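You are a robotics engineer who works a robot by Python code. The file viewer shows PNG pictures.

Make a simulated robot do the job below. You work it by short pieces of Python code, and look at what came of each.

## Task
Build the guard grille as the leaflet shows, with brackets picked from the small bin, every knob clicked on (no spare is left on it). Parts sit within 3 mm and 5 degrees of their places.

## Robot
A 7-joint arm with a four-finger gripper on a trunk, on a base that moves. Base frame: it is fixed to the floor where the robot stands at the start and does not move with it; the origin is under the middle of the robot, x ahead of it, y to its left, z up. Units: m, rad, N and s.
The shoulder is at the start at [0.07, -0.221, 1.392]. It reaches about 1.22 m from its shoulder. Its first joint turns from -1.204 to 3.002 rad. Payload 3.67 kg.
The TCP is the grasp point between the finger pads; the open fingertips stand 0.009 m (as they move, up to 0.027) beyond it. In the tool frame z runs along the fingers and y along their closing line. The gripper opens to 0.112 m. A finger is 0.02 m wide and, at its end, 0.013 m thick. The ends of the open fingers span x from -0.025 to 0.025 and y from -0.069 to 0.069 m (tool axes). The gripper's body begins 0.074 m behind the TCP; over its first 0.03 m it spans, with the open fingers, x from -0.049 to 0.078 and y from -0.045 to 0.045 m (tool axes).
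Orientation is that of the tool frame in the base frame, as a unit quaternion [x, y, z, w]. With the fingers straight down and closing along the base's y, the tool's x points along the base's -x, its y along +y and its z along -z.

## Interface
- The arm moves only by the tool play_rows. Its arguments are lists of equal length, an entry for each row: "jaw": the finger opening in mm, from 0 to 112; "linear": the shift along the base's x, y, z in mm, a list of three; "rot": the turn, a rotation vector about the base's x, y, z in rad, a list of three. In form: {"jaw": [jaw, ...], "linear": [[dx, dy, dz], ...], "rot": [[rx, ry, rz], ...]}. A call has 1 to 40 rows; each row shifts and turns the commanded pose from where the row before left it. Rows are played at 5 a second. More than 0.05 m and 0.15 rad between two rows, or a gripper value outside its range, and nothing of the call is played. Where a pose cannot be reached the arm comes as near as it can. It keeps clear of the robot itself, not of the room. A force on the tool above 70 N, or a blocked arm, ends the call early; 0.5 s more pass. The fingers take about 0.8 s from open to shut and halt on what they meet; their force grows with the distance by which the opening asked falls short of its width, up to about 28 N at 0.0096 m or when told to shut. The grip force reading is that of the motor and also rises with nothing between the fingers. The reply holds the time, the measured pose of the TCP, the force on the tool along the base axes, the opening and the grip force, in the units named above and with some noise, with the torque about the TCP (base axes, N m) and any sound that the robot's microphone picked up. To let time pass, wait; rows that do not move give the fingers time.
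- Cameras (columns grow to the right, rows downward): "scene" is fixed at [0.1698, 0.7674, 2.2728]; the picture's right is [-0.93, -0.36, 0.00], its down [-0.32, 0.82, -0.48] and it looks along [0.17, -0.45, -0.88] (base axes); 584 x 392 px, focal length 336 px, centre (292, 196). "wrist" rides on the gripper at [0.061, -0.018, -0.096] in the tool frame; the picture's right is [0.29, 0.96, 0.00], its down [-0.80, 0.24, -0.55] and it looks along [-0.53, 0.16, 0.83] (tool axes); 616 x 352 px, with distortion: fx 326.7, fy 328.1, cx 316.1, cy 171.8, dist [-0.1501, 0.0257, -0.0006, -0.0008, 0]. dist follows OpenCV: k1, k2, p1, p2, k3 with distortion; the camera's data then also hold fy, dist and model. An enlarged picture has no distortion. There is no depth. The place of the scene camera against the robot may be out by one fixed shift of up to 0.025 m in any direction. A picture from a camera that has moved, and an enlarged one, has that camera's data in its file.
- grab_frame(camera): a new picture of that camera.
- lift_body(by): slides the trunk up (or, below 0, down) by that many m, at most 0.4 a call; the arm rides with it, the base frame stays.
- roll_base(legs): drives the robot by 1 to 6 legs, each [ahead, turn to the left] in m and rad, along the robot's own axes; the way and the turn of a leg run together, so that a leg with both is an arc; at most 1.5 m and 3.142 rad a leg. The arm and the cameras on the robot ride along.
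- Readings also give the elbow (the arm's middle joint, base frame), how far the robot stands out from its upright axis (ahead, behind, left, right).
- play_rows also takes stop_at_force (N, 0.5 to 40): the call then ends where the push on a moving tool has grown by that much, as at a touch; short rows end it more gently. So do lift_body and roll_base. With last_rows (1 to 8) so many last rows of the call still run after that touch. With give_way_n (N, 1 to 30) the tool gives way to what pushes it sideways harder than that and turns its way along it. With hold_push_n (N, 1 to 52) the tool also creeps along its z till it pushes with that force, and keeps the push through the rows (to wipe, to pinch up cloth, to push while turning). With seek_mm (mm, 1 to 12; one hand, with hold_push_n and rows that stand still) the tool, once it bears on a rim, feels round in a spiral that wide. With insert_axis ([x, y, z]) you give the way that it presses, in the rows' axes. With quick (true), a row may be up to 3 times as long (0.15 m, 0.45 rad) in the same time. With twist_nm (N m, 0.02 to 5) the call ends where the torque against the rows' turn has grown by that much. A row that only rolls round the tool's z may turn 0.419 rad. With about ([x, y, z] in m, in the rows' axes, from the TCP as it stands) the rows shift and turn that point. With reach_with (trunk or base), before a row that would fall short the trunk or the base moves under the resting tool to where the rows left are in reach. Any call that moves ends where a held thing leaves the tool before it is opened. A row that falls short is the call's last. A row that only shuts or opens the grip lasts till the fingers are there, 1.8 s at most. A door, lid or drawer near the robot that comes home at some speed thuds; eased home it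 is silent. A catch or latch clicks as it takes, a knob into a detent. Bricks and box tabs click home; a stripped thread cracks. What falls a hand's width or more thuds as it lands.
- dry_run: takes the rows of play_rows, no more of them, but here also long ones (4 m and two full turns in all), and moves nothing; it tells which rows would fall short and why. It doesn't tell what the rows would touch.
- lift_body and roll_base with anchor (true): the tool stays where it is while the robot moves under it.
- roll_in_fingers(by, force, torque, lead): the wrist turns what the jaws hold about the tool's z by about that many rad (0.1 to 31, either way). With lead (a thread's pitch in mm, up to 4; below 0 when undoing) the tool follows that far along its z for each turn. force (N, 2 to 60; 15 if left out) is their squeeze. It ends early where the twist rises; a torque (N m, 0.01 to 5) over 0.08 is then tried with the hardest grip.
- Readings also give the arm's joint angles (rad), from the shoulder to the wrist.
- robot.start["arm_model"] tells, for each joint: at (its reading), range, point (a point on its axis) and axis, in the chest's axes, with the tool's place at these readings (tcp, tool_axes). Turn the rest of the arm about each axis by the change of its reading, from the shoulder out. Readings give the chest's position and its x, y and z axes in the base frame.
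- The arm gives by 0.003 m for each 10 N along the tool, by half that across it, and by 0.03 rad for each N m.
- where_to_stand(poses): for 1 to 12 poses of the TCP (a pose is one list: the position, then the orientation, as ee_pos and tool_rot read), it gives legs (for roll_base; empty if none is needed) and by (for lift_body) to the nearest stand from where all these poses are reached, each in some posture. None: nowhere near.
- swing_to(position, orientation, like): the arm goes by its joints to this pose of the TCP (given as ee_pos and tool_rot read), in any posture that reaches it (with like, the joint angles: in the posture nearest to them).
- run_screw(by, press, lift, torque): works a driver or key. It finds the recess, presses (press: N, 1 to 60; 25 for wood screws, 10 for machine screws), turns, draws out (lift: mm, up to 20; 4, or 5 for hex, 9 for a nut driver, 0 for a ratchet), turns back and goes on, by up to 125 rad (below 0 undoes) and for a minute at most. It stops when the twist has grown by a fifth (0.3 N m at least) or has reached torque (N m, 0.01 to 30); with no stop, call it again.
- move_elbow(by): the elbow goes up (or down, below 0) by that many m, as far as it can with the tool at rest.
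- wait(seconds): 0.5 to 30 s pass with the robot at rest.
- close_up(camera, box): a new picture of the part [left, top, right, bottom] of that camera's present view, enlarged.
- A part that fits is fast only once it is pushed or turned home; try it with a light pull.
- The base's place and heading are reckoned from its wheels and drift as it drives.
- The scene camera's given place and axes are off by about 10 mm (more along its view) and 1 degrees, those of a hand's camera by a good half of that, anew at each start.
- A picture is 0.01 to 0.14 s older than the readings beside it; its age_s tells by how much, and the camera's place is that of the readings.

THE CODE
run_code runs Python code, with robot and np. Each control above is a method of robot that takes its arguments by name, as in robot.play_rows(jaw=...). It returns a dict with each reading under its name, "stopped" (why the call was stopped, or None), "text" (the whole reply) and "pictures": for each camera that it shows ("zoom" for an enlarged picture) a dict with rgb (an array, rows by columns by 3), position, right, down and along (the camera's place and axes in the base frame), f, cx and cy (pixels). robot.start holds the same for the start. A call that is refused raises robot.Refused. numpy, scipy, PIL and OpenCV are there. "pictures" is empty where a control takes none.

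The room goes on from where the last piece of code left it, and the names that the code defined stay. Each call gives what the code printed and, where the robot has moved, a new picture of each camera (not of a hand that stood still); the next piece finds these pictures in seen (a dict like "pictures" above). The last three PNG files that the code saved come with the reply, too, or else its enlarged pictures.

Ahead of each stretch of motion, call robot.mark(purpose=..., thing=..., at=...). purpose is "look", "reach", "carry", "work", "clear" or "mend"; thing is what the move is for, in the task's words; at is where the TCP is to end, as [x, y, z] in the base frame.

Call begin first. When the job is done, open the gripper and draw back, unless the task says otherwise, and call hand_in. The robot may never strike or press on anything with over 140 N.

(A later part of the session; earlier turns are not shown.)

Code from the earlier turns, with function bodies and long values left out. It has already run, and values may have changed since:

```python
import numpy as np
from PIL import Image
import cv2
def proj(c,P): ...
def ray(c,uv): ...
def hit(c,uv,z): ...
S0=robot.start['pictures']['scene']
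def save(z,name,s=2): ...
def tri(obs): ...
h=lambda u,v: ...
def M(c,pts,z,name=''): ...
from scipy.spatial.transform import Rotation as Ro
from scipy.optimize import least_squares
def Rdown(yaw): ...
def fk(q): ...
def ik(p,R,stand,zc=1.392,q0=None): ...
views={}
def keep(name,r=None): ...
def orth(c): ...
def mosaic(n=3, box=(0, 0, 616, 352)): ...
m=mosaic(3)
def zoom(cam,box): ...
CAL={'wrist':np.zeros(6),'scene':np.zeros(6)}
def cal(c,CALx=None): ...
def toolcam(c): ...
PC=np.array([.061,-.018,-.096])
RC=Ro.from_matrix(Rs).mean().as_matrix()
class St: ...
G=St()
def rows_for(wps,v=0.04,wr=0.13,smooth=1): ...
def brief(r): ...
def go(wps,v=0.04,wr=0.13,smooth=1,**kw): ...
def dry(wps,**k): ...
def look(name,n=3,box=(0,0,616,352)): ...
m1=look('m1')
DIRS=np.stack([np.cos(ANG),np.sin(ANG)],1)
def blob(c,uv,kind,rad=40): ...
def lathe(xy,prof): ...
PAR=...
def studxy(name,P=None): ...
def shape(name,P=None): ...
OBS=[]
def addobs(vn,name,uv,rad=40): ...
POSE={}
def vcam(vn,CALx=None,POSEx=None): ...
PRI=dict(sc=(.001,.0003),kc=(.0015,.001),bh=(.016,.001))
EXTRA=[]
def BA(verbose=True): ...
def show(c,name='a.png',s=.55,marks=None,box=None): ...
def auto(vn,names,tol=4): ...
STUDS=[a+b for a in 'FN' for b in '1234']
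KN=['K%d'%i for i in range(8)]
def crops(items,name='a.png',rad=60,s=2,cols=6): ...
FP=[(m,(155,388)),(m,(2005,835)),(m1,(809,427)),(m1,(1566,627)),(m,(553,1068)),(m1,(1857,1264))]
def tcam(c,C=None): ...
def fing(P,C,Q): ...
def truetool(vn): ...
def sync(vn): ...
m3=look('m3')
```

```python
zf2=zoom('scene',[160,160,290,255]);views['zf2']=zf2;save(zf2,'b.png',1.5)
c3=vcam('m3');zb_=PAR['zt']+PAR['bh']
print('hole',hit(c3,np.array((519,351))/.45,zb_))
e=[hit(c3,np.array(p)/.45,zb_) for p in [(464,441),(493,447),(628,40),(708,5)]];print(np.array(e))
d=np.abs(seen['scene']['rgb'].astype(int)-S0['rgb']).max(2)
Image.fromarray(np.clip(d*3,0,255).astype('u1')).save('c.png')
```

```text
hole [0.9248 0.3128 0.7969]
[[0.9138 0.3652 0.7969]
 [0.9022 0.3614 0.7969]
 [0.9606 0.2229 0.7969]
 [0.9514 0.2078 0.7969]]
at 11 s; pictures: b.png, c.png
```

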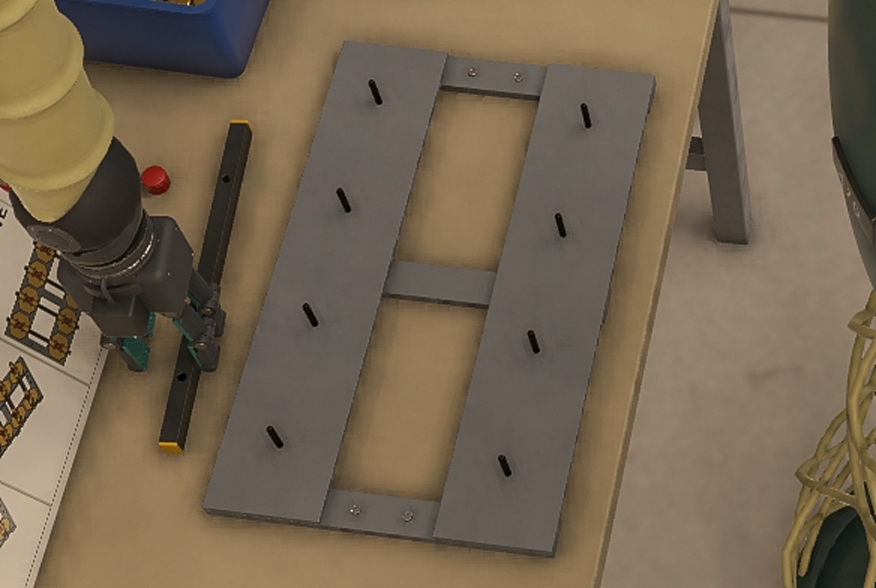

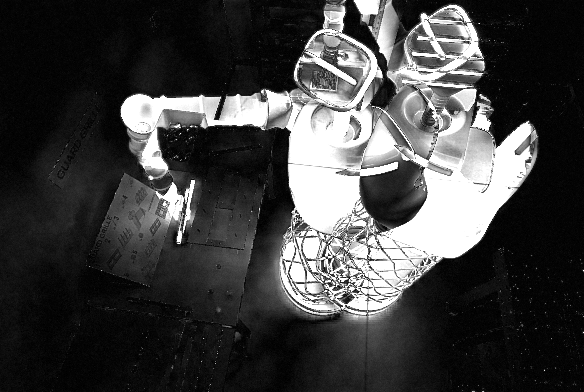

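```python
PAR.update(Ex=.958,Ey=.229,Eyaw=1.95)
addobs('zf2','E-',np.array((226,179))/1.5,8);addobs('zf2','E+',np.array((181,377))/1.5,8);addobs('m3','E+',np.array((519,351))/.45,40)
auto('zf2',STUDS)
BA(False);print({k:round(PAR[k],4) for k in ('Ex','Ey','Eyaw','fx','fy','fyaw','fz','zt','bh')})
sync('m3')
E=np.array([PAR['Ex'],PAR['Ey'],.8095]);dE=np.array([np.cos(PAR['Eyaw']),np.sin(PAR['Eyaw']),0])
print('along',(G.p-E)@dE,'side',np.cross(dE,G.p-E)[2])
robot.mark(purpose='mend',thing='first bar, which has shifted',at=E.tolist())
r=go([(E+dE*.035+[0,0,.001],Rdown(PAR['Eyaw']),44),(E,None,None)],v=.02)
m4=look('m4');auto('m4',STUDS+['E+'],5)
show(m4,marks=np.concatenate([proj(vcam('m4'),shape(n_))[::4] for n_ in STUDS+['E+']]),s=.45)
```

```text
zf2 [('F1', [0.1, -0.1], np.float64(0.5)), ('F2', [0.0, 0.0], np.float64(0.4)), ('F3', [-0.0, -0.1], np.float64(0.4)), ('F4', [0.0, -0.0], np.float64(0.4)), ('N1', [-0.1, 0.0], np.float64(0.5)), ('N2', [-0.0, -0.1], np.float64(0.3)), ('N3', [-0.1, -0.1], np.float64(0.3)), ('N4', [-0.1, 0.0], np.float64(0.5))]
{'Ex': np.float64(0.9518), 'Ey': np.float64(0.2272), 'Eyaw': np.float64(1.8821), 'fx': np.float64(0.7726), 'fy': np.float64(0.1633), 'fyaw': np.float64(0.2229), 'fz': np.float64(0.7942), 'zt': np.float64(0.7792), 'bh': np.float64(0.0175)}
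sync [1.7 1.5 2.1] [ 0.0022 -0.0033 -0.0046]
along 0.05500452073150757 side -0.01337457034010662
t 12.8 ee [0.9535 0.2265 0.8074] err mm [ 1.7 -0.7 -2.1] rot [ 0.    -0.003 -0.   ] F [-0.2, -1.0, 0.7] T [0.01, 0.01, 0.03] w 0.0435 0.0 joints allow a turn about the tool's z of: [5.76, -2.793]
m4 [('E+', [0.0, -0.3], np.float64(1.9))]
at 13 s; pictures: scene, wrist, a.png
```

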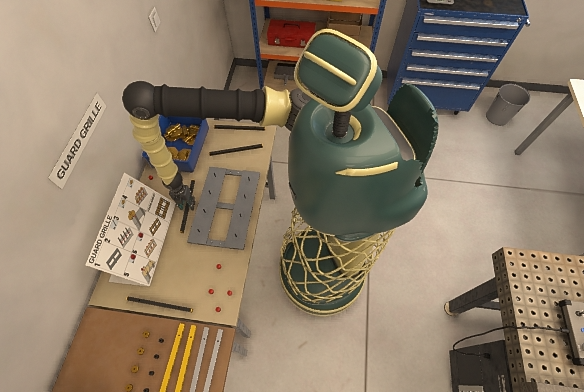

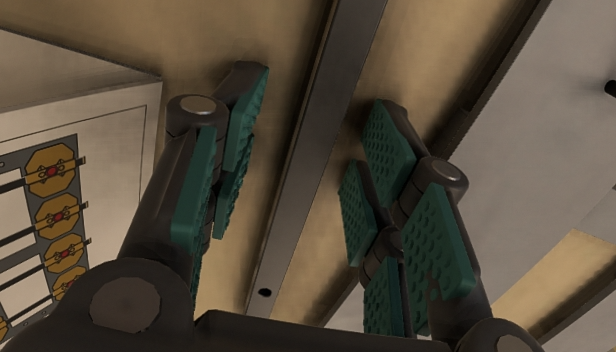

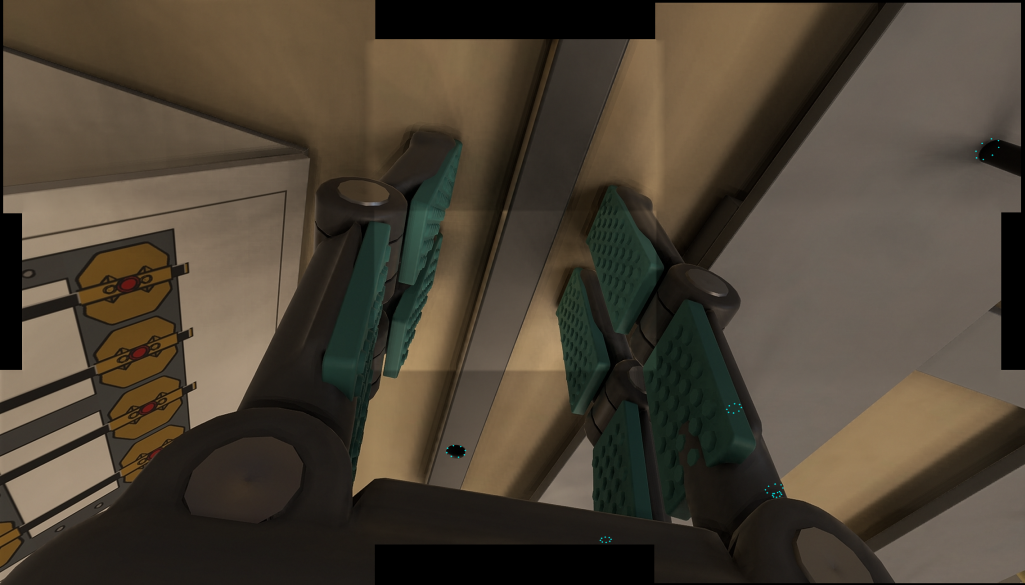

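```python
BA(False);sync('m4')
def inhand(p,R,P): return R.inv().apply(np.asarray(P)-p)
Eh=inhand(G.p,G.R,[PAR['Ex'],PAR['Ey'],PAR['zt']]);print('bar bottom centre in tool',Eh, 'yaw',PAR['Eyaw'])
def grip(j=0,n=1,**kw):
    r=robot.play_rows(jaw=[j]*n,linear=[[0,0,0]]*n,rot=[[0,0,0]]*n,**kw);G.jaw=j;G.last=r;brief(r);return r
robot.mark(purpose='reach',thing='first bar',at=G.p.tolist())
r=grip(0)
m5=look('m5');show(m5,s=.45)
zf3=zoom('scene',[160,160,290,255]);save(zf3,'b.png',1.5)
```

```text
sync [ 1.8 -0.6 -2. ] [ 0.0027 -0.0028 -0.0004]
bar bottom centre in tool [-0.0011  0.0016  0.0283] yaw 1.8820818586189179
t 13.6 ee [0.9538 0.2258 0.8077] err mm [ 0.2 -0.8  0.2] rot [-0.002  0.    -0.002] F [0.4, 1.1, 0.3] T [0.13, 0.09, 0.04] w 0.0152 28.4 mean force: [0.07, -0.56, 0.49] joints allow a turn about the tool's z of: [5.76, -2.793]
at 14 s; pictures: scene, wrist, a.png, b.png
```

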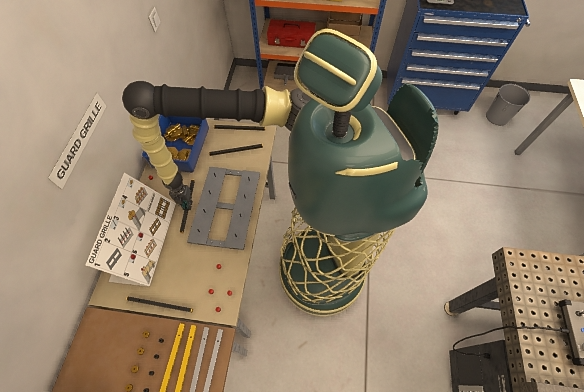

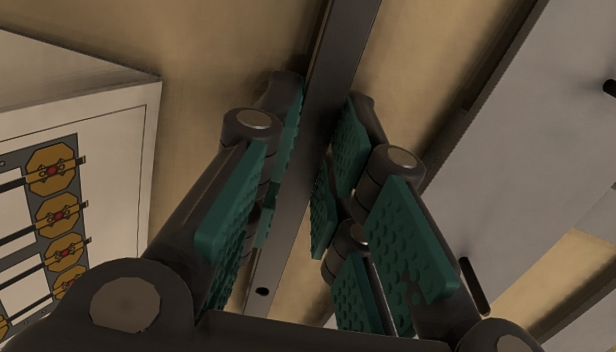

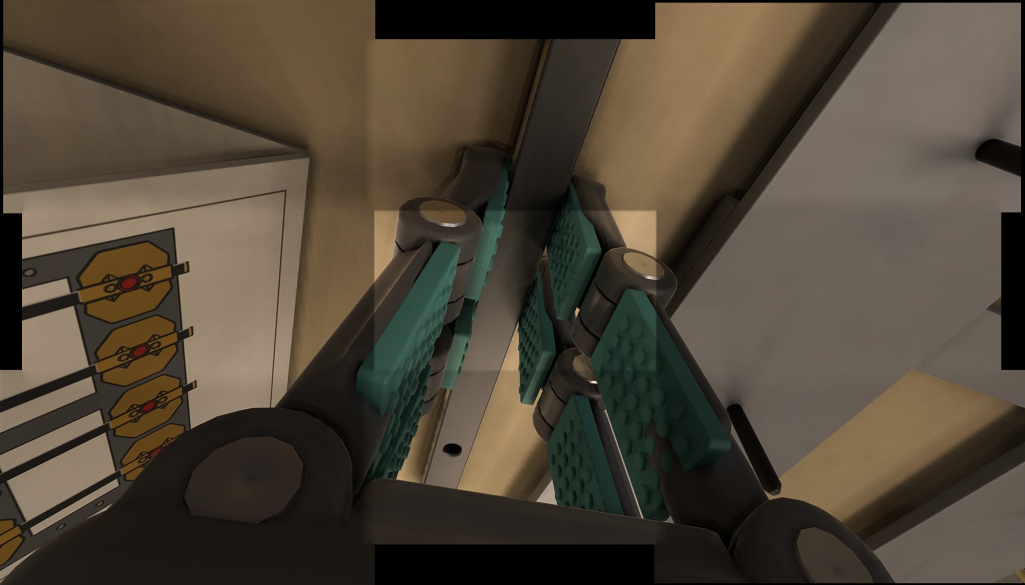

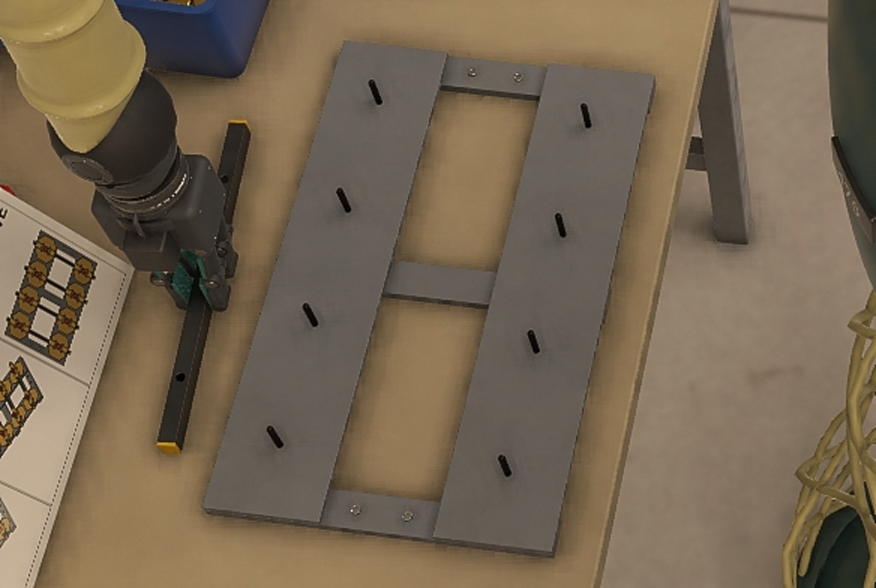

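```python
def pair(i): return (studxy('F%d'%i)+studxy('N%d'%i))/2
def holehand(c,z,uv=(1005,1000)):
    s=blob(c,uv,'hole',40);t=tcam(c)
    def f(x): return (proj(t,lathe(x[:2],[(x[2],z)]))@DIRS.T).max(0)-s
    s_=least_squares(f,[-.09,0,.0037],x_scale=.001);return s_.x,np.abs(s_.fun).max()
print(holehand(m4,Eh[2]-PAR['bh'],(1013,1002)),holehand(m5,Eh[2]-PAR['bh']))
tgt=np.r_[pair(3),PAR['fz']+PAR['sh']+.008+Eh[2]]
robot.mark(purpose='carry',thing='first bar onto its studs',at=[tgt[0],tgt[1],.823])
U=np.array([np.cos(PAR['fyaw']),np.sin(PAR['fyaw']),0]);V=np.array([-U[1],U[0],0])
r=go([(G.p+[0,0,.075]-U*.01,None,0,.03),(tgt+[0,0,.02]-U*.001,Rdown(PAR['fyaw'])),(tgt-U*.001,None,None,.012)])
m6=look('m6');auto('m6',STUDS+KN,5)
print(holehand(m6,Eh[2]-PAR['bh']))
show(m6,marks=np.concatenate([proj(vcam('m6'),shape(n_))[::4] for n_ in STUDS]),s=.45)
zf4=zoom('scene',[172,178,269,243]);save(zf4,'b.png',1.5)
```

```text
(array([-0.0909,  0.0016,  0.0039]), np.float64(1.4236008997620502)) (array([-0.0904,  0.    ,  0.0039]), np.float64(1.4581730313636854))
t 17.9 ee [0.7576 0.2124 0.8659] err mm [-2.5 -1.9  1.2] rot [0.008 0.005 0.004] F [-0.5, 0.0, -2.4] T [-0.01, -0.05, 0.01] w 0.0152 27.9 joints allow a turn about the tool's z of: [4.363, -4.538]
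m6 []
(array([-0.0899,  0.    ,  0.0037]), np.float64(1.861996019780122))
at 18 s; pictures: scene, wrist, a.png, b.png
```

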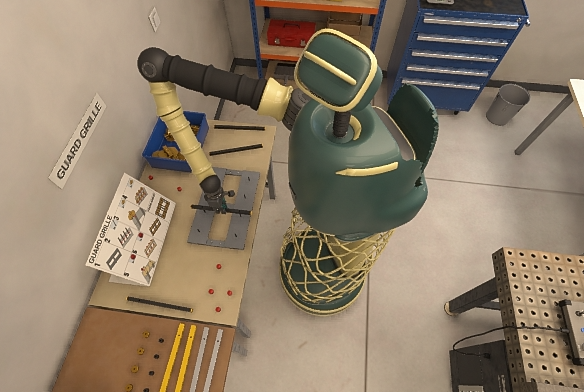

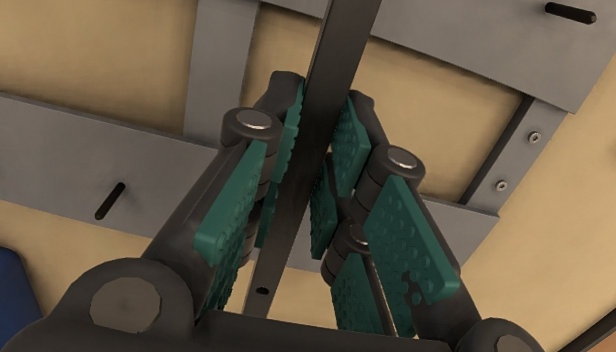

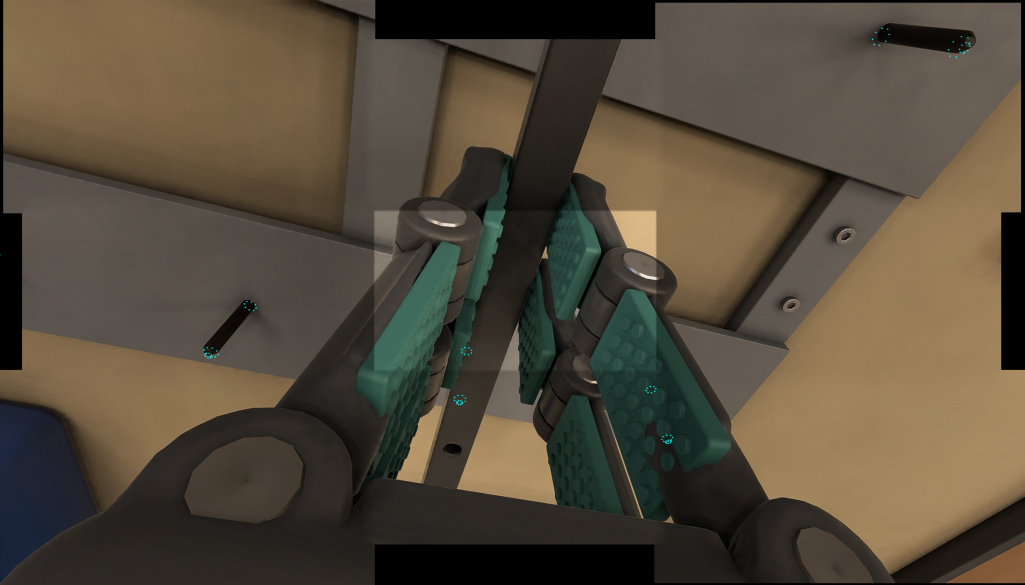

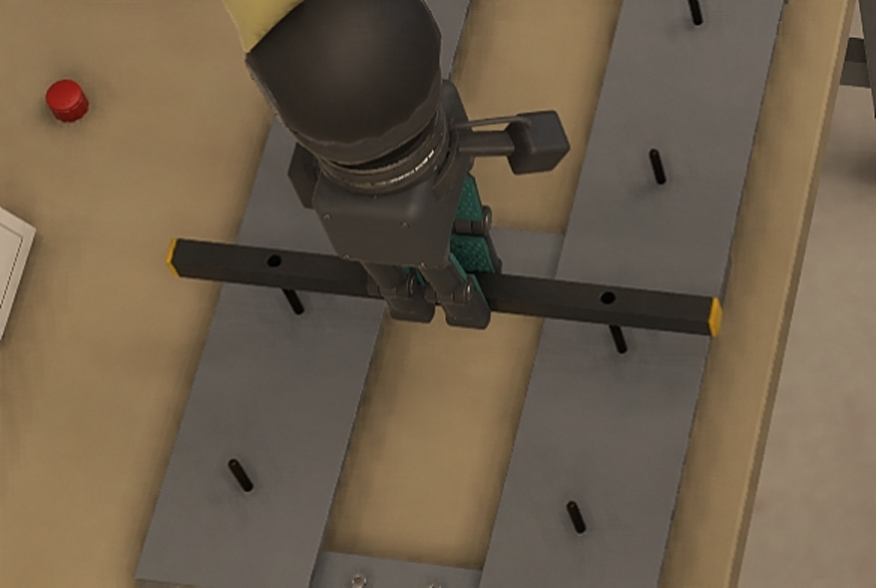

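```python
auto('m6',STUDS,12)
views['zf4']=zf4;auto('zf4',['N2','N4','F4','K5'])
BA()
p,R=truetool('m6')
def barerr(p,R,i,xh,zb):
    out=[]
    for s,n_ in ((0,'F'),(PAR['b'],'N')):
        q=p+R.apply([xh[0]+s,xh[1],zb]);e=q-np.r_[studxy(n_+str(i)),PAR['fz']+PAR['sh']];out.append([e@U,e@V,e[2]])
    return np.array(out)*1000
xh,_=holehand(m6,Eh[2]-PAR['bh']);print(barerr(p,R,3,xh,Eh[2]))
cs=vcam('zf4')
for uv,n_,s in (((274,261),'F3',0),((608,298),'N3',.18)):
    s_=blob(zf4,np.array(uv)/1.5,'hole',10);ce=np.linalg.lstsq(DIRS,s_,rcond=None)[0]
    z=(p+R.apply([xh[0]+s,0,Eh[2]-PAR['bh']]))[2];e=hit(cs,ce,z)-np.r_[studxy(n_),0];print(n_,e@U*1000,e@V*1000,z)
```

```text
m6 [('F2', [-0.8, -4.5], np.float64(6.8))]
zf4 [('N2', [0.1, -0.2], np.float64(0.4)), ('N4', [0.0, -0.2], np.float64(0.5)), ('F4', [-0.0, -0.3], np.float64(0.4)), ('K5', [-0.1, -0.1], np.float64(0.2))]
{'fx': 0.7725, 'fy': 0.1632, 'fyaw': 0.2234, 'fz': 0.794, 'a': 0.105, 'b': 0.1801, 'sr': 0.0027, 'sh': 0.0341, 'sc': 0.0014, 'zt': 0.7788, 'kr': 0.0102, 'kh': 0.0154, 'kc': 0.0014, 'hr': 0.0038, 'bh': 0.0175, 'Cx': 0.9459, 'Cy': 0.2825, 'Cyaw': 1.9296, 'Ax': 0.9174, 'Ay': -0.3179, 'Ayaw': 0.3018, 'Bx': 0.87, 'By': -0.1692, 'Byaw': 0.5455, 'Dx': 0.8298, 'Dy': 0.6962, 'Dyaw': 0.1823, 'K0x': 0.6648, 'K0y': 0.4549, 'K1x': 0.6461, 'K1y': 0.5686, 'K2x': 0.5665, 'K2y': 0.5459, 'K3x': 0.5829, 'K3y': 0.6265, 'K4x': 1.2162, 'K4y': 0.1495, 'K5x': 1.0395, 'K5y': 0.1584, 'K6x': 1.2168, 'K6y': 0.2065, 'K7x': 1.1494, 'K7y': 0.2188, 'gx': 0.0265, 'gz1': -0.04, 'gz2': -0.0225, 'gc': 0.0128, 'px': 0.0265, 'py': 0.0276, 'pz': -0.0778, 'tx': 0.0246, 'tz': 0.0086, 'ty': 0.0004, 'Ex': 0.9516, 'Ey': 0.2273, 'Eyaw': 1.8825}
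sd {'fx': 0.0004, 'fy': 0.0005, 'fyaw': 0.002, 'fz': 0.0011} [0.0003 0.0005 0.0011 0.0014 0.0016 0.0014]
wrist cal (tool axes) [ 0.0029  0.0021 -0.0023] [-0.0083 -0.0022  0.0015] scene [-0.0063 -0.0121 -0.0066 -0.0003 -0.0023  0.0146]
m0 [-0.4157  0.6287  0.279   0.5388  1.1929  0.2425]
m1 [ 0.1813 -0.2935 -1.0727 -0.0472 -0.8201  0.0186]
m2 [ 0.3746 -0.2417  0.093   0.0823 -0.0634 -0.0493]
m3 [-0.3922 -0.3195  0.1612  0.0459  0.3089  0.0365]
m4 [-0.0815 -0.017  -0.0931 -0.0653 -0.0022  0.0345]
m6 [ 0.3024  0.3426  0.2685  0.0004 -0.1938  0.1901]
[('m0', 'N3', 0.59), ('m3', 'F3', 0.56), ('m3', 'E+', 0.48), ('m6', 'F2', 0.74)]
[[-3.307  -0.0391 10.0565]
 [-3.3032 -0.7533 10.9052]]
F3 -1.4228331299996098 0.6227556659021777 0.8557076905224129
N3 -1.3012949623247867 -0.587307255278952 0.8565559331458409
at 18 s; pictures: none, as the robot has not moved
```

```python
def overlay(vn,n_,rad=110,s=2,pts=None):
    c=vcam(vn);q=proj(c,shape(n_) if pts is None else pts);ce=q.mean(0)
    A=np.array([[s,0,s*(rad-ce[0])],[0,s,s*(rad-ce[1])]],float)
    im=cv2.warpAffine(c['rgb'],A,(2*rad*s,2*rad*s),flags=cv2.INTER_CUBIC);im=np.clip((im/255.)**.6*300,0,255).astype('u1')
    for p_ in (q-ce+rad)*s: cv2.circle(im,(int(p_[0]*8),int(p_[1]*8)),5,(0,255,255),-1,cv2.LINE_AA,3)
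    return im
Image.fromarray(np.hstack([overlay('m6','F2'),overlay('m6','N4',148,1)[:,:].repeat(1,0).copy() if False else cv2.resize(overlay('m6','N4',148,2),(440,440)),cv2.resize(overlay('m3','F3',148,2),(440,440))])).save('a.png')
print(holehand(m5,Eh[2]-PAR['bh']),holehand(m6,Eh[2]-PAR['bh']))
```

```text
(array([-0.0902,  0.0001,  0.0039]), np.float64(1.4575729506614152)) (array([-0.0898,  0.0001,  0.0037]), np.float64(1.8633448128027794))
at 18 s; pictures: a.png
```

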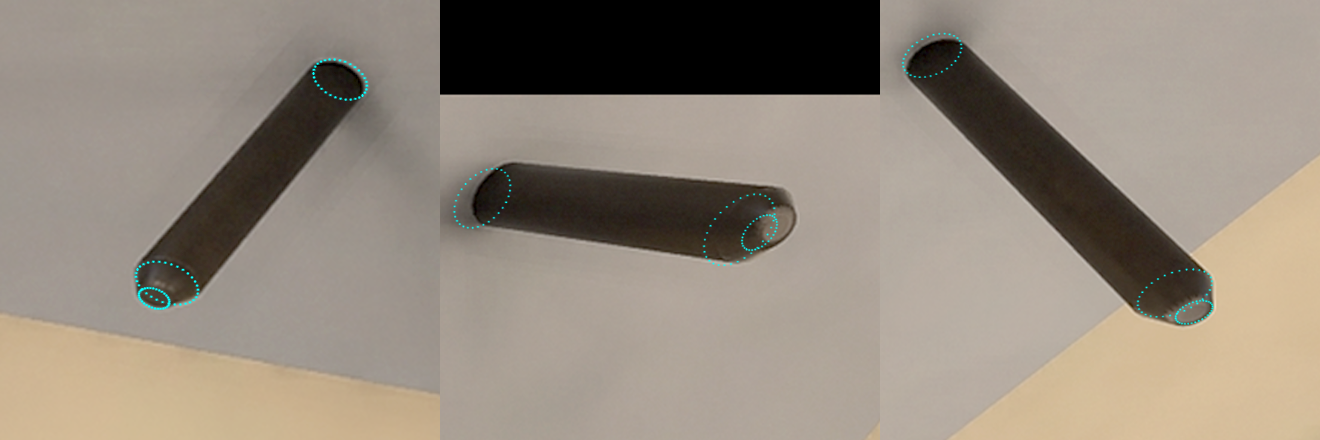

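```python
def blob(c,uv,kind,rad=40):
    u,v=int(round(uv[0])),int(round(uv[1]));im=c['rgb']
    x0,y0=max(u-rad,0),max(v-rad,0);cr=im[y0:v+rad+1,x0:u+rad+1].astype('f4')
    void=(cr.sum(2)==0).astype('u1')
    if kind!='hole' and void.any(): cr[cv2.dilate(void,np.ones((5,5),'u1'))>0]=np.median(cr[void==0],0)
    K=4;cr=cv2.resize(cr,None,fx=K,fy=K,interpolation=cv2.INTER_CUBIC)
    su,sv=int((uv[0]-x0+.5)*K),int((uv[1]-y0+.5)*K)
    if kind=='red':
        g=cr[...,1]/(cr[...,0]+3);g=cv2.GaussianBlur(g,(0,0),1.5);lo=.25;hi=np.percentile(g,70);th=min((lo+hi)/2,.52)
    else:
        g=cv2.GaussianBlur(cr.mean(2),(0,0),1.5);lo=np.percentile(g[max(sv-6,0):sv+7,max(su-6,0):su+7],30)
        th=lo+(12 if kind=='stud' else 7)
    for it in range(1 if kind=='red' else 4):
        n,lab=cv2.connectedComponents((g<th).astype('u1'))
        ys,xs=np.nonzero(lab)
        if len(ys)==0: return None
        i=np.argmin((xs-su)**2+(ys-sv)**2);mk=(lab==lab[ys[i],xs[i]]).astype('u1')
        if kind!='red':
            ring=(cv2.dilate(mk,np.ones((25,25),'u1'))>0)&~(cv2.dilate(mk,np.ones((13,13),'u1'))>0)
            if not ring.any(): return None
            a,b=np.median(g[mk>0]),np.percentile(g[ring],30 if kind=='stud' else 50)
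            th=a+(b-a)*(.68 if kind=='stud' and c['cam']=='wrist' else .5)
    if mk[0].any() or mk[-1].any() or mk[:,0].any() or mk[:,-1].any(): return None
    ys,xs=np.nonzero(mk);P=np.stack([(xs+.5)/K-.5+x0,(ys+.5)/K-.5+y0],1)
    return (P@DIRS.T).max(0)+.5/K
for vn in ('m0','m1','m2','m3','m5','m6'): auto(vn,STUDS,10)
BA()
p,R=truetool('m6');xh,_=holehand(m6,Eh[2]-PAR['bh']);print(barerr(p,R,3,xh,Eh[2]))
cs=vcam('zf4')
for uv,n_,s in (((274,261),'F3',0),((608,298),'N3',.18)):
    s_=blob(zf4,np.array(uv)/1.5,'hole',10);ce=np.linalg.lstsq(DIRS,s_,rcond=None)[0]
    z=(p+R.apply([xh[0]+s,0,Eh[2]-PAR['bh']]))[2];e=hit(cs,ce,z)-np.r_[studxy(n_),0];print(n_,e@U*1000,e@V*1000,z)
Image.fromarray(np.hstack([overlay('m6','F2'),cv2.resize(overlay('m6','N4',148,2),(440,440)),cv2.resize(overlay('m0','N3',80,3),(440,440))])).save('a.png')
```

```text
m0 [('F2', [-1.4, -0.2], np.float64(2.4)), ('F3', [-1.9, -0.1], np.float64(2.8)), ('F4', [2.9, 2.0], np.float64(3.2)), ('N3', [3.3, 0.9], np.float64(3.3))]
m1 [('F2', [-1.6, -0.7], np.float64(2.6)), ('N2', [2.0, 1.4], np.float64(4.5)), ('N3', [1.8, 2.2], np.float64(3.0)), ('N4', [2.5, 3.1], np.float64(3.9))]
m2 [('F3', [-1.6, -4.1], np.float64(6.9))]
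m3 [('F3', [-2.3, -4.4], np.float64(9.0))]
m5 []
m6 []
{'fx': 0.7734, 'fy': 0.1632, 'fyaw': 0.2235, 'fz': 0.7944, 'a': 0.1051, 'b': 0.1801, 'sr': 0.0029, 'sh': 0.0341, 'sc': 0.0019, 'zt': 0.7785, 'kr': 0.0102, 'kh': 0.0152, 'kc': 0.0013, 'hr': 0.0038, 'bh': 0.0179, 'Cx': 0.9465, 'Cy': 0.2826, 'Cyaw': 1.9313, 'Ax': 0.9184, 'Ay': -0.3181, 'Ayaw': 0.3031, 'Bx': 0.8709, 'By': -0.1692, 'Byaw': 0.5468, 'Dx': 0.8304, 'Dy': 0.6962, 'Dyaw': 0.1822, 'K0x': 0.666, 'K0y': 0.4547, 'K1x': 0.647, 'K1y': 0.5686, 'K2x': 0.5675, 'K2y': 0.5459, 'K3x': 0.5838, 'K3y': 0.6266, 'K4x': 1.2169, 'K4y': 0.1497, 'K5x': 1.0402, 'K5y': 0.1586, 'K6x': 1.2177, 'K6y': 0.2069, 'K7x': 1.1504, 'K7y': 0.2192, 'gx': 0.0264, 'gz1': -0.0398, 'gz2': -0.0224, 'gc': 0.0127, 'px': 0.0267, 'py': 0.0274, 'pz': -0.0776, 'tx': 0.0245, 'tz': 0.0086, 'ty': 0.0003, 'Ex': 0.9519, 'Ey': 0.2273, 'Eyaw': 1.8871}
sd {'fx': 0.0004, 'fy': 0.0005, 'fyaw': 0.0021, 'fz': 0.0011} [0.0003 0.0005 0.0011 0.0016 0.0017 0.0015]
wrist cal (tool axes) [ 0.0028  0.0023 -0.002 ] [-0.007  -0.003   0.0021] scene [-0.0099 -0.0117 -0.0069  0.0002 -0.0007  0.0138]
m0 [-0.5795  0.7054  0.1112  0.838   0.5688  0.4319]
m1 [ 0.2248 -0.377  -1.0287 -0.7167 -2.2609  0.519 ]
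m2 [ 0.485  -0.2564  0.0249  0.004   0.172  -0.6067]
m3 [-0.6347 -0.3271  0.0699 -0.1455  0.6636 -0.1225]
m4 [-0.2203 -0.0434 -0.0503 -0.057   0.0452  0.0907]
m6 [ 0.7245  0.4377  0.6291 -0.0197 -0.4586  0.266 ]
[('zf2', 'E+', 0.57), ('m3', 'E+', 0.5), ('m6', 'F2', 0.64), ('m0', 'F2', 0.6), ('m0', 'F3', 0.91), ('m0', 'F4', 1.15), ('m0', 'N3', 0.86), ('m1', 'F2', 0.55), ('m1', 'N2', 0.78), ('m1', 'N3', 0.76), ('m1', 'N4', 1.16), ('m2', 'F3', 1.76), ('m3', 'F3', 1.89)]
[[-4.3725 -0.0205 10.0877]
 [-4.3689 -0.7266 10.8909]]
F3 -1.7444635519994538 1.059850227883588 0.8564704927855846
N3 -1.3733063255627669 -0.27345702382312537 0.8572731114811324
at 18 s; pictures: a.png
```

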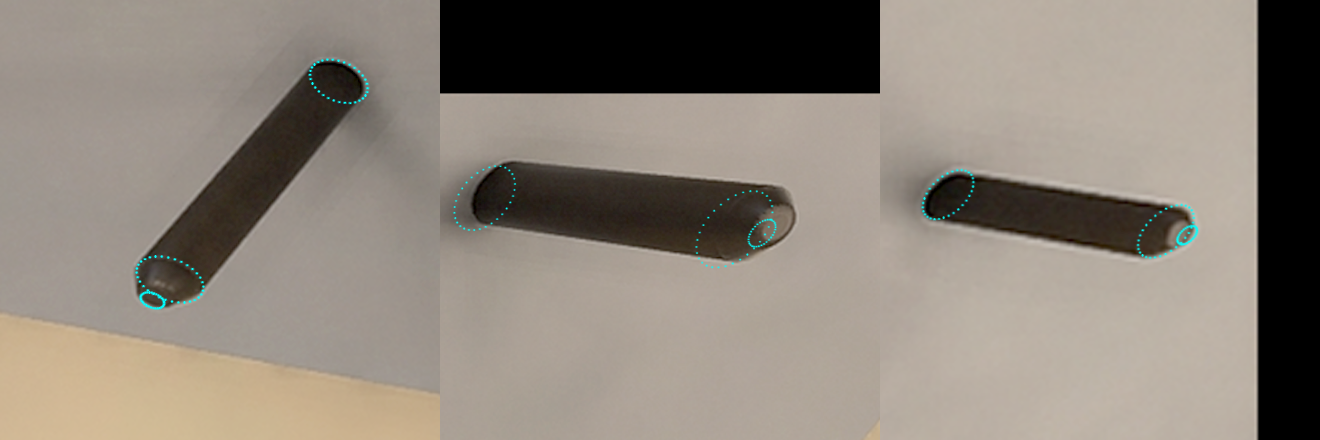

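```python
from scipy.ndimage import map_coordinates
from scipy.spatial import ConvexHull
def hull(q):
    i=cv2.convexHull((q-q.mean(0)).astype('f4'),returnPoints=False)[:,0];H=q[i];e=np.roll(H,-1,0)-H;L=np.linalg.norm(e,axis=1)
    n=np.stack([e[:,1],-e[:,0]],1)/np.maximum(L,1e-9)[:,None]
    if ((H-H.mean(0))*n).sum()<0: n=-n
    return H,n,L
def sdist(q,pts):
    H,n,L=hull(q);k=L>1e-3;return (pts@n[k].T-(H[k]*n[k]).sum(1)).max(1)
def samples(q,N):
    H,n,L=hull(q);cs=np.r_[0,np.cumsum(L)];t=(np.arange(N)+.5)/N*cs[-1];i=np.searchsorted(cs,t)-1
    return H[i]+(np.roll(H,-1,0)-H)[i]*((t-cs[i])/L[i])[:,None],n[i]
def chan(c,kind):
    key='_'+('red' if kind=='red' else 'g')
    if key not in c:
        im=c['rgb'].astype('f4');g=(im[...,1]+2)/(im[...,0]+4)*150 if kind=='red' else im.mean(2)
        g=cv2.GaussianBlur(g,(0,0),.7);void=cv2.dilate((im.sum(2)==0).astype('u1'),np.ones((7,7),'u1')) if c['cam']=='wrist' and kind!='hole' else np.zeros(g.shape,'u1')
        c[key]=g
    return c[key]
def edges(c,q,kind,search=16,N=40,w=3.5):
    g=chan(c,kind);P,n=samples(q,N)
    at=lambda X: map_coordinates(g,[X[...,1],X[...,0]],order=1,mode='nearest')
    rs=np.arange(-search,search+.1,1.);T=np.stack(np.meshgrid(rs,rs),-1).reshape(-1,2)
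    X=P[None]+T[:,None];d=1.5 if c['cam']=='scene' else 2.5
    a,b=at(X+n*d),at(X-n*d);sc=np.clip((a-b)/(a+b+8),-.25,.25).mean(1);t=T[sc.argmax()]
    s=np.arange(-w,w+.01,.25);X=(P+t)[:,None]+n[:,None]*s[None,:,None]
    gr=at(X+n[:,None]*.6)-at(X-n[:,None]*.6);j=gr.argmax(1);pk=gr.max(1)
    ok=(j>0)&(j<len(s)-1)&(pk>max(1.5,.3*np.median(pk)))&(X[:,0].min(1)>2)&(X[:,0,0]<g.shape[1]-5)&(X[:,0,1]<g.shape[0]-5)
    wg=np.clip(gr-.6*pk[:,None],0,None)*(np.abs(s[None]-s[j][:,None])<1.6);off=(wg*s).sum(1)/np.maximum(wg.sum(1),1e-9)
    return (P+t+n*off[:,None])[ok],t,sc.max(),ok.mean()
def kindof(n_): return 'stud' if n_[0] in 'FN' else 'red' if n_[0]=='K' else 'hole'
def auto(vn,names,search=None,minsc=.11,quiet=False):
    c=vcam(vn);H_,W_=c['rgb'].shape[:2];ok=[]
    for n_ in names:
        S=shape(n_)
        if ((S-c['position'])@c['along']).min()<.02: continue
        q=proj(c,S)
        if q.min()<4 or q[:,0].max()>W_-4 or q[:,1].max()>H_-4: continue
        kind=kindof(n_);sr=search or (5 if c['cam']=='scene' else 16)
        pts,t,sc,fr=edges(views[vn],q,kind,sr,N=40 if kind!='hole' else 24,w=2 if c['cam']=='scene' else 3.5)
        if sc>minsc and fr>.6:
            OBS[:]=[o for o in OBS if o[:2]!=(vn,n_)];OBS.append((vn,n_,pts));ok.append((n_,t.astype(int).tolist(),round(float(sc),2)))
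    if not quiet: print(vn,ok)
def BA(verbose=True,only=None):
    keys=list(PAR) if only is None else [];wv=sorted({o[0] for o in OBS if views[o[0]]['cam']=='wrist'})
    x0=np.r_[[PAR[k] for k in keys],CAL['wrist'],CAL['scene'],np.concatenate([POSE.get(v,np.zeros(6)) for v in wv])]
    nk=len(keys);cache={}
    def un(x): return dict(zip(keys,x[:nk])),dict(wrist=x[nk:nk+6],scene=x[nk+6:nk+12]),{v:x[nk+12+6*i:nk+18+6*i] for i,v in enumerate(wv)}
    def f(x,det=False):
        P,C,Q=un(x);res=[];sh={n:shape(n,P) for n in {o[1] for o in OBS}};cs={}
        for vn,name,pts in OBS:
            cam=views[vn]['cam'];key=(vn,name,sh[name].tobytes(),C[cam].tobytes(),Q[vn].tobytes() if vn in Q else 0)
            if key not in cache:
                if vn not in cs: cs[vn]=vcam(vn,C,Q)
                cache[key]=sdist(proj(cs[vn],sh[name]),pts)/(1.0 if cam=='scene' else 1.5)
            res.append(cache[key])
        if det: return res
        res+= [C['wrist']/[.004,.004,.004,.008,.008,.008],C['scene']/[.02,.02,.03,.015,.015,.015]]
        res+=[q/[.0007,.0007,.0007,.0015,.0015,.0015] for q in Q.values()]
        res+=[np.array([(P[k]-a)/b for k,(a,b) in PRI.items()]),(x[:nk]-x0[:nk])/1.]
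        res+=[np.atleast_1d(g(P,C,Q)) for g in EXTRA]
        return np.concatenate(res)
    s=least_squares(f,x0,x_scale=.001,loss='soft_l1',f_scale=1.,max_nfev=20)
    P,C,Q=un(s.x);PAR.update({k:float(v) for k,v in P.items()});CAL.update(C);POSE.update(Q)
    print({k:round(PAR[k],4) for k in list(PAR)[:15]})
    if verbose:
        print('wrist cal (tool axes)',RC@CAL['wrist'][:3],RC@CAL['wrist'][3:],'scene',CAL['scene'])
        for v in wv: print(v,np.round(POSE[v]*1000,1))
        print([(o[0],o[1],round(float(np.sqrt(np.mean(e**2))),2)) for o,e in zip(OBS,f(s.x,True)) if np.sqrt(np.mean(e**2))>.6])
old=[(o[0],o[1]) for o in OBS]+[('m6','N4'),('m5','F3')];old.remove(('m5','F3'))
PAR.update(sr=.0027,sc=.0012);PRI['sc']=(.0012,.0002);OBS.clear()
for it in range(2):
    for vn in sorted({o[0] for o in old}): auto(vn,[n_ for v_,n_ in old if v_==vn],minsc=.04,quiet=it==0)
    BA(it==1)
def holehand(c,z,x0=(-.09,0)):
    t=tcam(c);x=np.array([x0[0],x0[1],PAR['hr']])
    for it in range(2):
        pts,_,sc,fr=edges(c,proj(t,lathe(x[:2],[(x[2],z)])),'hole',30 if it==0 else 2,24)
        s_=least_squares(lambda x:sdist(proj(t,lathe(x[:2],[(x[2],z)])),pts),x+[0,0,0],x_scale=.001,loss='soft_l1');x=s_.x
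    return x,np.abs(s_.fun).mean()
p4,R4=truetool('m4');Eh=inhand(p4,R4,[PAR['Ex'],PAR['Ey'],PAR['zt']]);print(Eh,holehand(m5,Eh[2]-PAR['bh']))
p,R=truetool('m6');xh,_=holehand(m6,Eh[2]-PAR['bh']);print(xh,barerr(p,R,3,xh,Eh[2]))
def scenebar(vn,p,R,xh,zb,i):
    cs=vcam(vn)
    for n_,s in (('F%d'%i,0),('N%d'%i,.18)):
        q=p+R.apply([xh[0]+s,xh[1],zb-PAR['bh']]);S=lambda x:proj(cs,lathe(x,[(PAR['hr'],q[2])]))
        pts,t,sc,fr=edges(views[vn],S(q[:2]),'hole',7,24,2)
        x=least_squares(lambda x:sdist(S(x),pts),hit(cs,pts.mean(0),q[2])[:2],x_scale=.001).x
        e=np.r_[x-studxy(n_),0];print('scene',n_,round(e@U*1000,2),round(e@V*1000,2),round(sc,2))
scenebar('zf4',p,R,xh,Eh[2],3)
```

```text
{'fx': 0.7723, 'fy': 0.1634, 'fyaw': 0.2229, 'fz': 0.7948, 'a': 0.105, 'b': 0.1801, 'sr': 0.0028, 'sh': 0.0331, 'sc': 0.0014, 'zt': 0.7789, 'kr': 0.0101, 'kh': 0.0152, 'kc': 0.0014, 'hr': 0.0037, 'bh': 0.0172}
m0 [('K0', [-1, -1], 0.25), ('K4', [1, -2], 0.25), ('K5', [1, 0], 0.25), ('K6', [0, -2], 0.25), ('K7', [0, -2], 0.25), ('C-', [-1, -2], 0.25), ('F2', [-1, -2], 0.25), ('F3', [-1, -2], 0.25), ('F4', [-1, -2], 0.25), ('N3', [-1, -1], 0.25)]
m1 [('K5', [0, 0], 0.25), ('K7', [0, -1], 0.25), ('C+', [-1, -2], 0.25), ('F2', [0, -2], 0.25), ('N2', [0, -2], 0.25), ('N3', [1, -2], 0.25), ('N4', [-2, -2], 0.25)]
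m2 [('C+', [-1, -2], 0.25), ('F3', [-1, -1], 0.25)]
m3 [('E+', [0, -3], 0.25), ('F3', [-2, -1], 0.25)]
m4 [('E+', [-1, -2], 0.25)]
m6 [('F2', [-1, -2], 0.25), ('N4', [1, 0], 0.25)]
zf [('F1', [0, -1], 0.25), ('F2', [0, -1], 0.25), ('F3', [-1, 0], 0.25), ('F4', [0, -1], 0.25), ('N1', [0, -1], 0.25), ('N2', [0, -1], 0.25), ('N3', [0, -1], 0.25), ('N4', [-1, 0], 0.25), ('K5', [0, -1], 0.25), ('C-', [0, -1], 0.25), ('C+', [0, -1], 0.25)]
zf2 [('E-', [0, 0], 0.25), ('E+', [0, -1], 0.25), ('F1', [0, -1], 0.25), ('F2', [0, -1], 0.25), ('F3', [0, -1], 0.25), ('F4', [0, 0], 0.25), ('N1', [-1, 0], 0.25), ('N2', [0, -1], 0.25), ('N3', [0, -1], 0.25), ('N4', [-1, 0], 0.25)]
zf4 [('N2', [0, -1], 0.25), ('N4', [0, -1], 0.25), ('F4', [0, -1], 0.25), ('K5', [0, -1], 0.25)]
zk [('K4', [0, -1], 0.25), ('K5', [0, -1], 0.25), ('C-', [1, -1], 0.25)]
zs1 [('A-', [0, -1], 0.25), ('A+', [0, -1], 0.25), ('B-', [0, -1], 0.25), ('B+', [0, -1], 0.25)]
zs2 [('D+', [0, -1], 0.25), ('D-', [0, -1], 0.25), ('K0', [0, -1], 0.25), ('K1', [0, -1], 0.25), ('K2', [0, -1], 0.25), ('K3', [0, -1], 0.25)]
{'fx': 0.7723, 'fy': 0.1635, 'fyaw': 0.2229, 'fz': 0.7948, 'a': 0.105, 'b': 0.1801, 'sr': 0.0028, 'sh': 0.0332, 'sc': 0.0014, 'zt': 0.7789, 'kr': 0.0101, 'kh': 0.0152, 'kc': 0.0014, 'hr': 0.0037, 'bh': 0.0172}
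wrist cal (tool axes) [ 0.0028  0.0021 -0.0021] [-0.0079 -0.0025  0.0017] scene [-0.0061 -0.0107 -0.0061  0.0003 -0.0025  0.0151]
m0 [-0.6  0.5  0.3  1.   1.5  0.4]
m1 [ 0.  -0.2 -0.7 -1.  -0.7 -0.3]
m2 [ 0.4 -0.3  0.3  0.1 -0.1 -0.1]
m3 [-0.3 -0.4  0.3  0.1  0.4  0.4]
m4 [-0.1  0.  -0.1 -0.1  0.   0.1]
m6 [ 0.6  0.4 -0.3  0.  -1.2  0.7]
[('zs1', 'A+', 0.95), ('zs1', 'B+', 1.02)]
[-0.0012  0.0016  0.0285] (array([-0.0906,  0.0001,  0.0037]), np.float64(0.3492233883338173))
[-0.0903  0.0001  0.0035] [[-2.289  -0.2579  9.5246]
 [-2.2856 -1.1453 10.1992]]
scene F3 -1.05 0.13 0.25
scene N3 -0.94 -1.16 0.25
at 18 s; pictures: none, as the robot has not moved
```

```python
sync('m6')
off=U*.0006
hx=np.array([xh[0]+.09,xh[1],0])
Rg=Rdown(PAR['fyaw']);base=np.r_[pair(3),0]-Rg.apply(hx)-off
ztouch=PAR['fz']+Eh[2]
r=go([(base+[0,0,G.p[2]-.004],Rg,0),(base+[0,0,ztouch-.003],None)],v=.005,smooth=0,stop_at_force=8)
print(ztouch)
zf5=zoom('scene',[172,178,269,243]);save(zf5,'b.png',1.2)
```

```text
sync [-1.5 -1.2  1.6] [0.0076 0.0056 0.0049]
STOPPED stopped in row 10: the force on the tool changed by as much as was asked; the commanded pose now lies on the row's line, as far along as the tool got
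t 20.5 ee [0.7593 0.2131 0.8246] err mm [0. 0. 0.] rot [0. 0. 0.] F [-0.2, 0.1, -1.9] T [0.0, -0.02, 0.02] w 0.0152 28.0 joints allow a turn about the tool's z of: [4.363, -4.538] stopped in row 10: the force on the tool changed by as much as was asked; the commanded pose now lies on the row's line, as far along as the tool got
0.8232805919258382
at 21 s; pictures: scene, wrist, b.png
```

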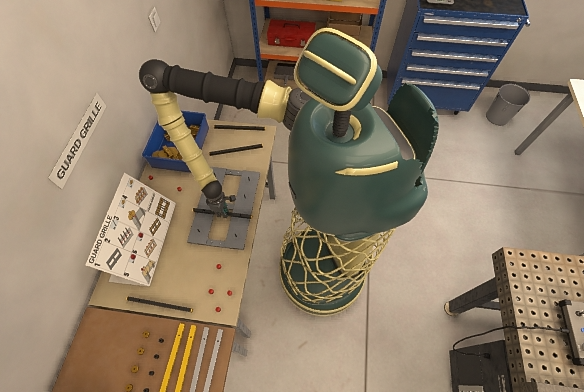

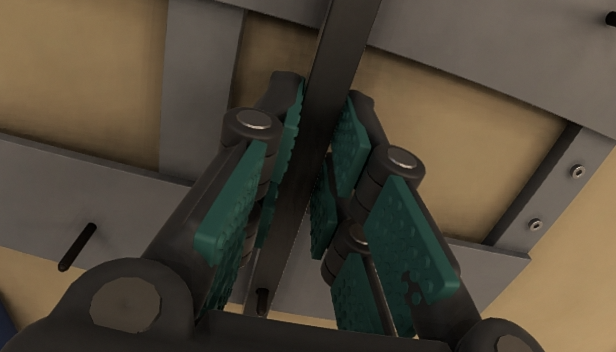

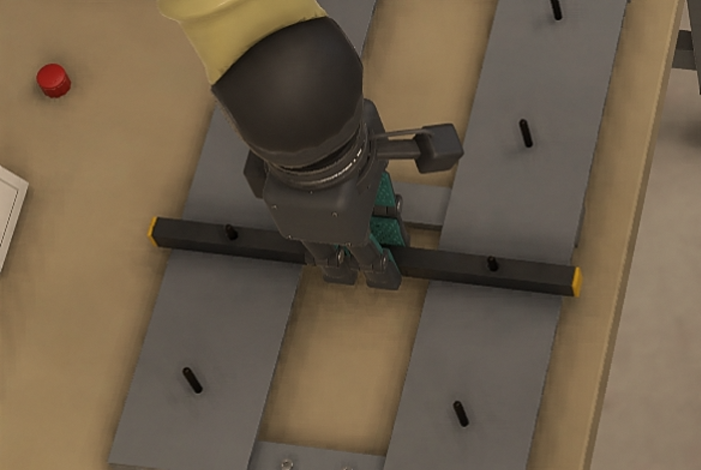

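```python
robot.mark(purpose='clear',thing='first bar',at=(G.p+[0,0,.06]).tolist())
grip(44)
D=np.array([PAR['Dx'],PAR['Dy'],.809])
robot.mark(purpose='reach',thing='second bar',at=D.tolist())
wp=[(G.p+[0,0,.07],Rdown(PAR['fyaw']),44,.03),(D+[0,0,.09]-U*.06-V*.1,Rdown(PAR['Dyaw'])),(D+[0,0,.05],None,None,.03)]
dry(wp+[(D,None)])
r=go(wp)
m7=look('m7');auto('m7',['D+']+KN)
show(m7,marks=np.concatenate([proj(vcam('m7'),shape(n_))[::4] for n_ in ['D+']]),s=.35)
```

```text
t 21.8 ee [0.7589 0.2134 0.8241] err mm [-0.4  0.3 -0.5] rot [-0.    -0.    -0.002] F [0.5, -0.3, -0.4] T [0.02, -0.01, -0.01] w 0.0435 0.1 mean force: [0.01, 0.1, -0.63] joints allow a turn about the tool's z of: [4.363, -4.538]
21 every row is in reach
t 25.9 ee [0.8294 0.6985 0.859 ] err mm [-0.6  2.2 -0. ] rot [-0.004 -0.    -0.003] F [-0.1, -0.5, -1.4] T [0.02, 0.01, 0.02] w 0.0435 0.0 joints allow a turn about the tool's z of: [5.061, -1.396]
m7 [('D+', [-4, 6], 0.25)]
at 26 s; pictures: scene, wrist, a.png
```

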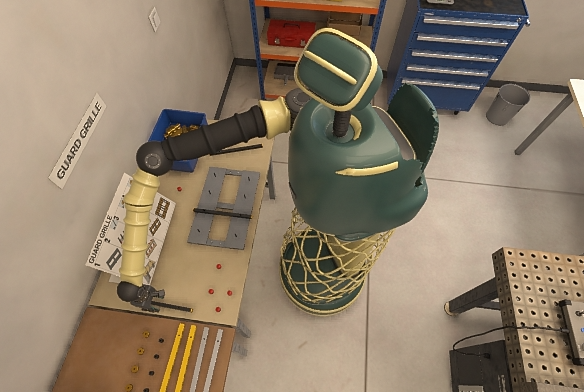

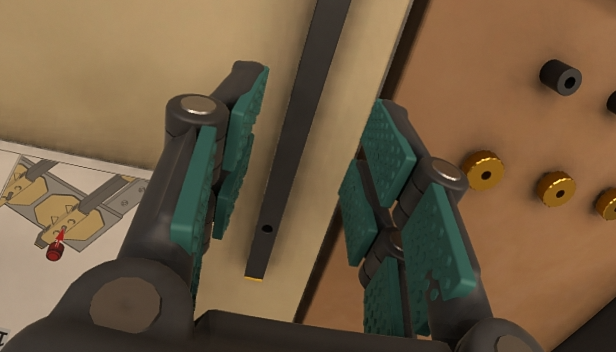

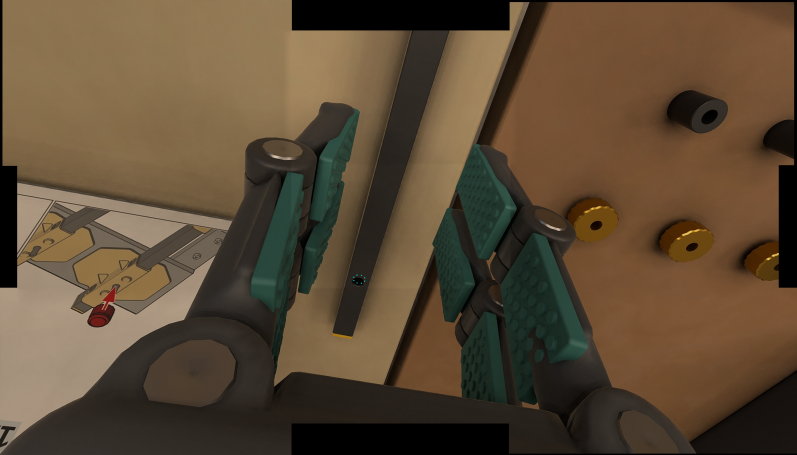

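```python
BA(False);sync('m7')
def barpick(b,vn):
    P_=np.array([PAR[b+'x'],PAR[b+'y'],.8092])
    go([(P_,Rdown(PAR[b+'yaw']),44)],v=.02)
    c=look(vn,box=(205,234,410,352));auto(vn,[b+'+'])
    return any(o[:2]==(vn,b+'+') for o in OBS)
ok=barpick('D','m8');print(ok)
if ok:
    BA(False);sync('m8');Eh=inhand(G.p,G.R,[PAR['Dx'],PAR['Dy'],PAR['zt']]);print(Eh)
    if abs(Eh[1])<.004 and abs(Eh[0])<.005: grip(0)
```

```text
{'fx': 0.7724, 'fy': 0.1635, 'fyaw': 0.2213, 'fz': 0.7953, 'a': 0.105, 'b': 0.1801, 'sr': 0.0028, 'sh': 0.0332, 'sc': 0.0014, 'zt': 0.7794, 'kr': 0.0101, 'kh': 0.0152, 'kc': 0.0014, 'hr': 0.0037, 'bh': 0.0172}
sync [-1.7  2.1 -0.1] [-0.0049  0.0029 -0.0001]
t 27.2 ee [0.8332 0.6964 0.8091] err mm [ 2.1  0.2 -0.1] rot [-0.001 -0.006  0.   ] F [-0.7, 0.1, -0.4] T [0.0, 0.01, 0.01] w 0.0435 0.0 joints allow a turn about the tool's z of: [5.061, -1.222]
m8 [('D+', [-3, -1], 0.25)]
True
{'fx': 0.7724, 'fy': 0.1634, 'fyaw': 0.2211, 'fz': 0.7953, 'a': 0.105, 'b': 0.1801, 'sr': 0.0028, 'sh': 0.0332, 'sc': 0.0014, 'zt': 0.7795, 'kr': 0.0101, 'kh': 0.0152, 'kc': 0.0014, 'hr': 0.0037, 'bh': 0.0172}
sync [ 1.9  0.3 -0.1] [-0.0009 -0.0046  0.0033]
[0.0019 0.     0.0297]
t 27.9 ee [0.8335 0.6963 0.8088] err mm [ 0.5 -0.1 -0.3] rot [-0.003 -0.002 -0.003] F [-0.7, -1.4, 1.8] T [0.0, -0.17, -0.05] w 0.0147 27.4 mean force: [-0.1, -0.44, 0.84] joints allow a turn about the tool's z of: [5.061, -1.222]
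at 28 s; pictures: scene, wrist, 128_zoom.png, 129_zoom.png
```

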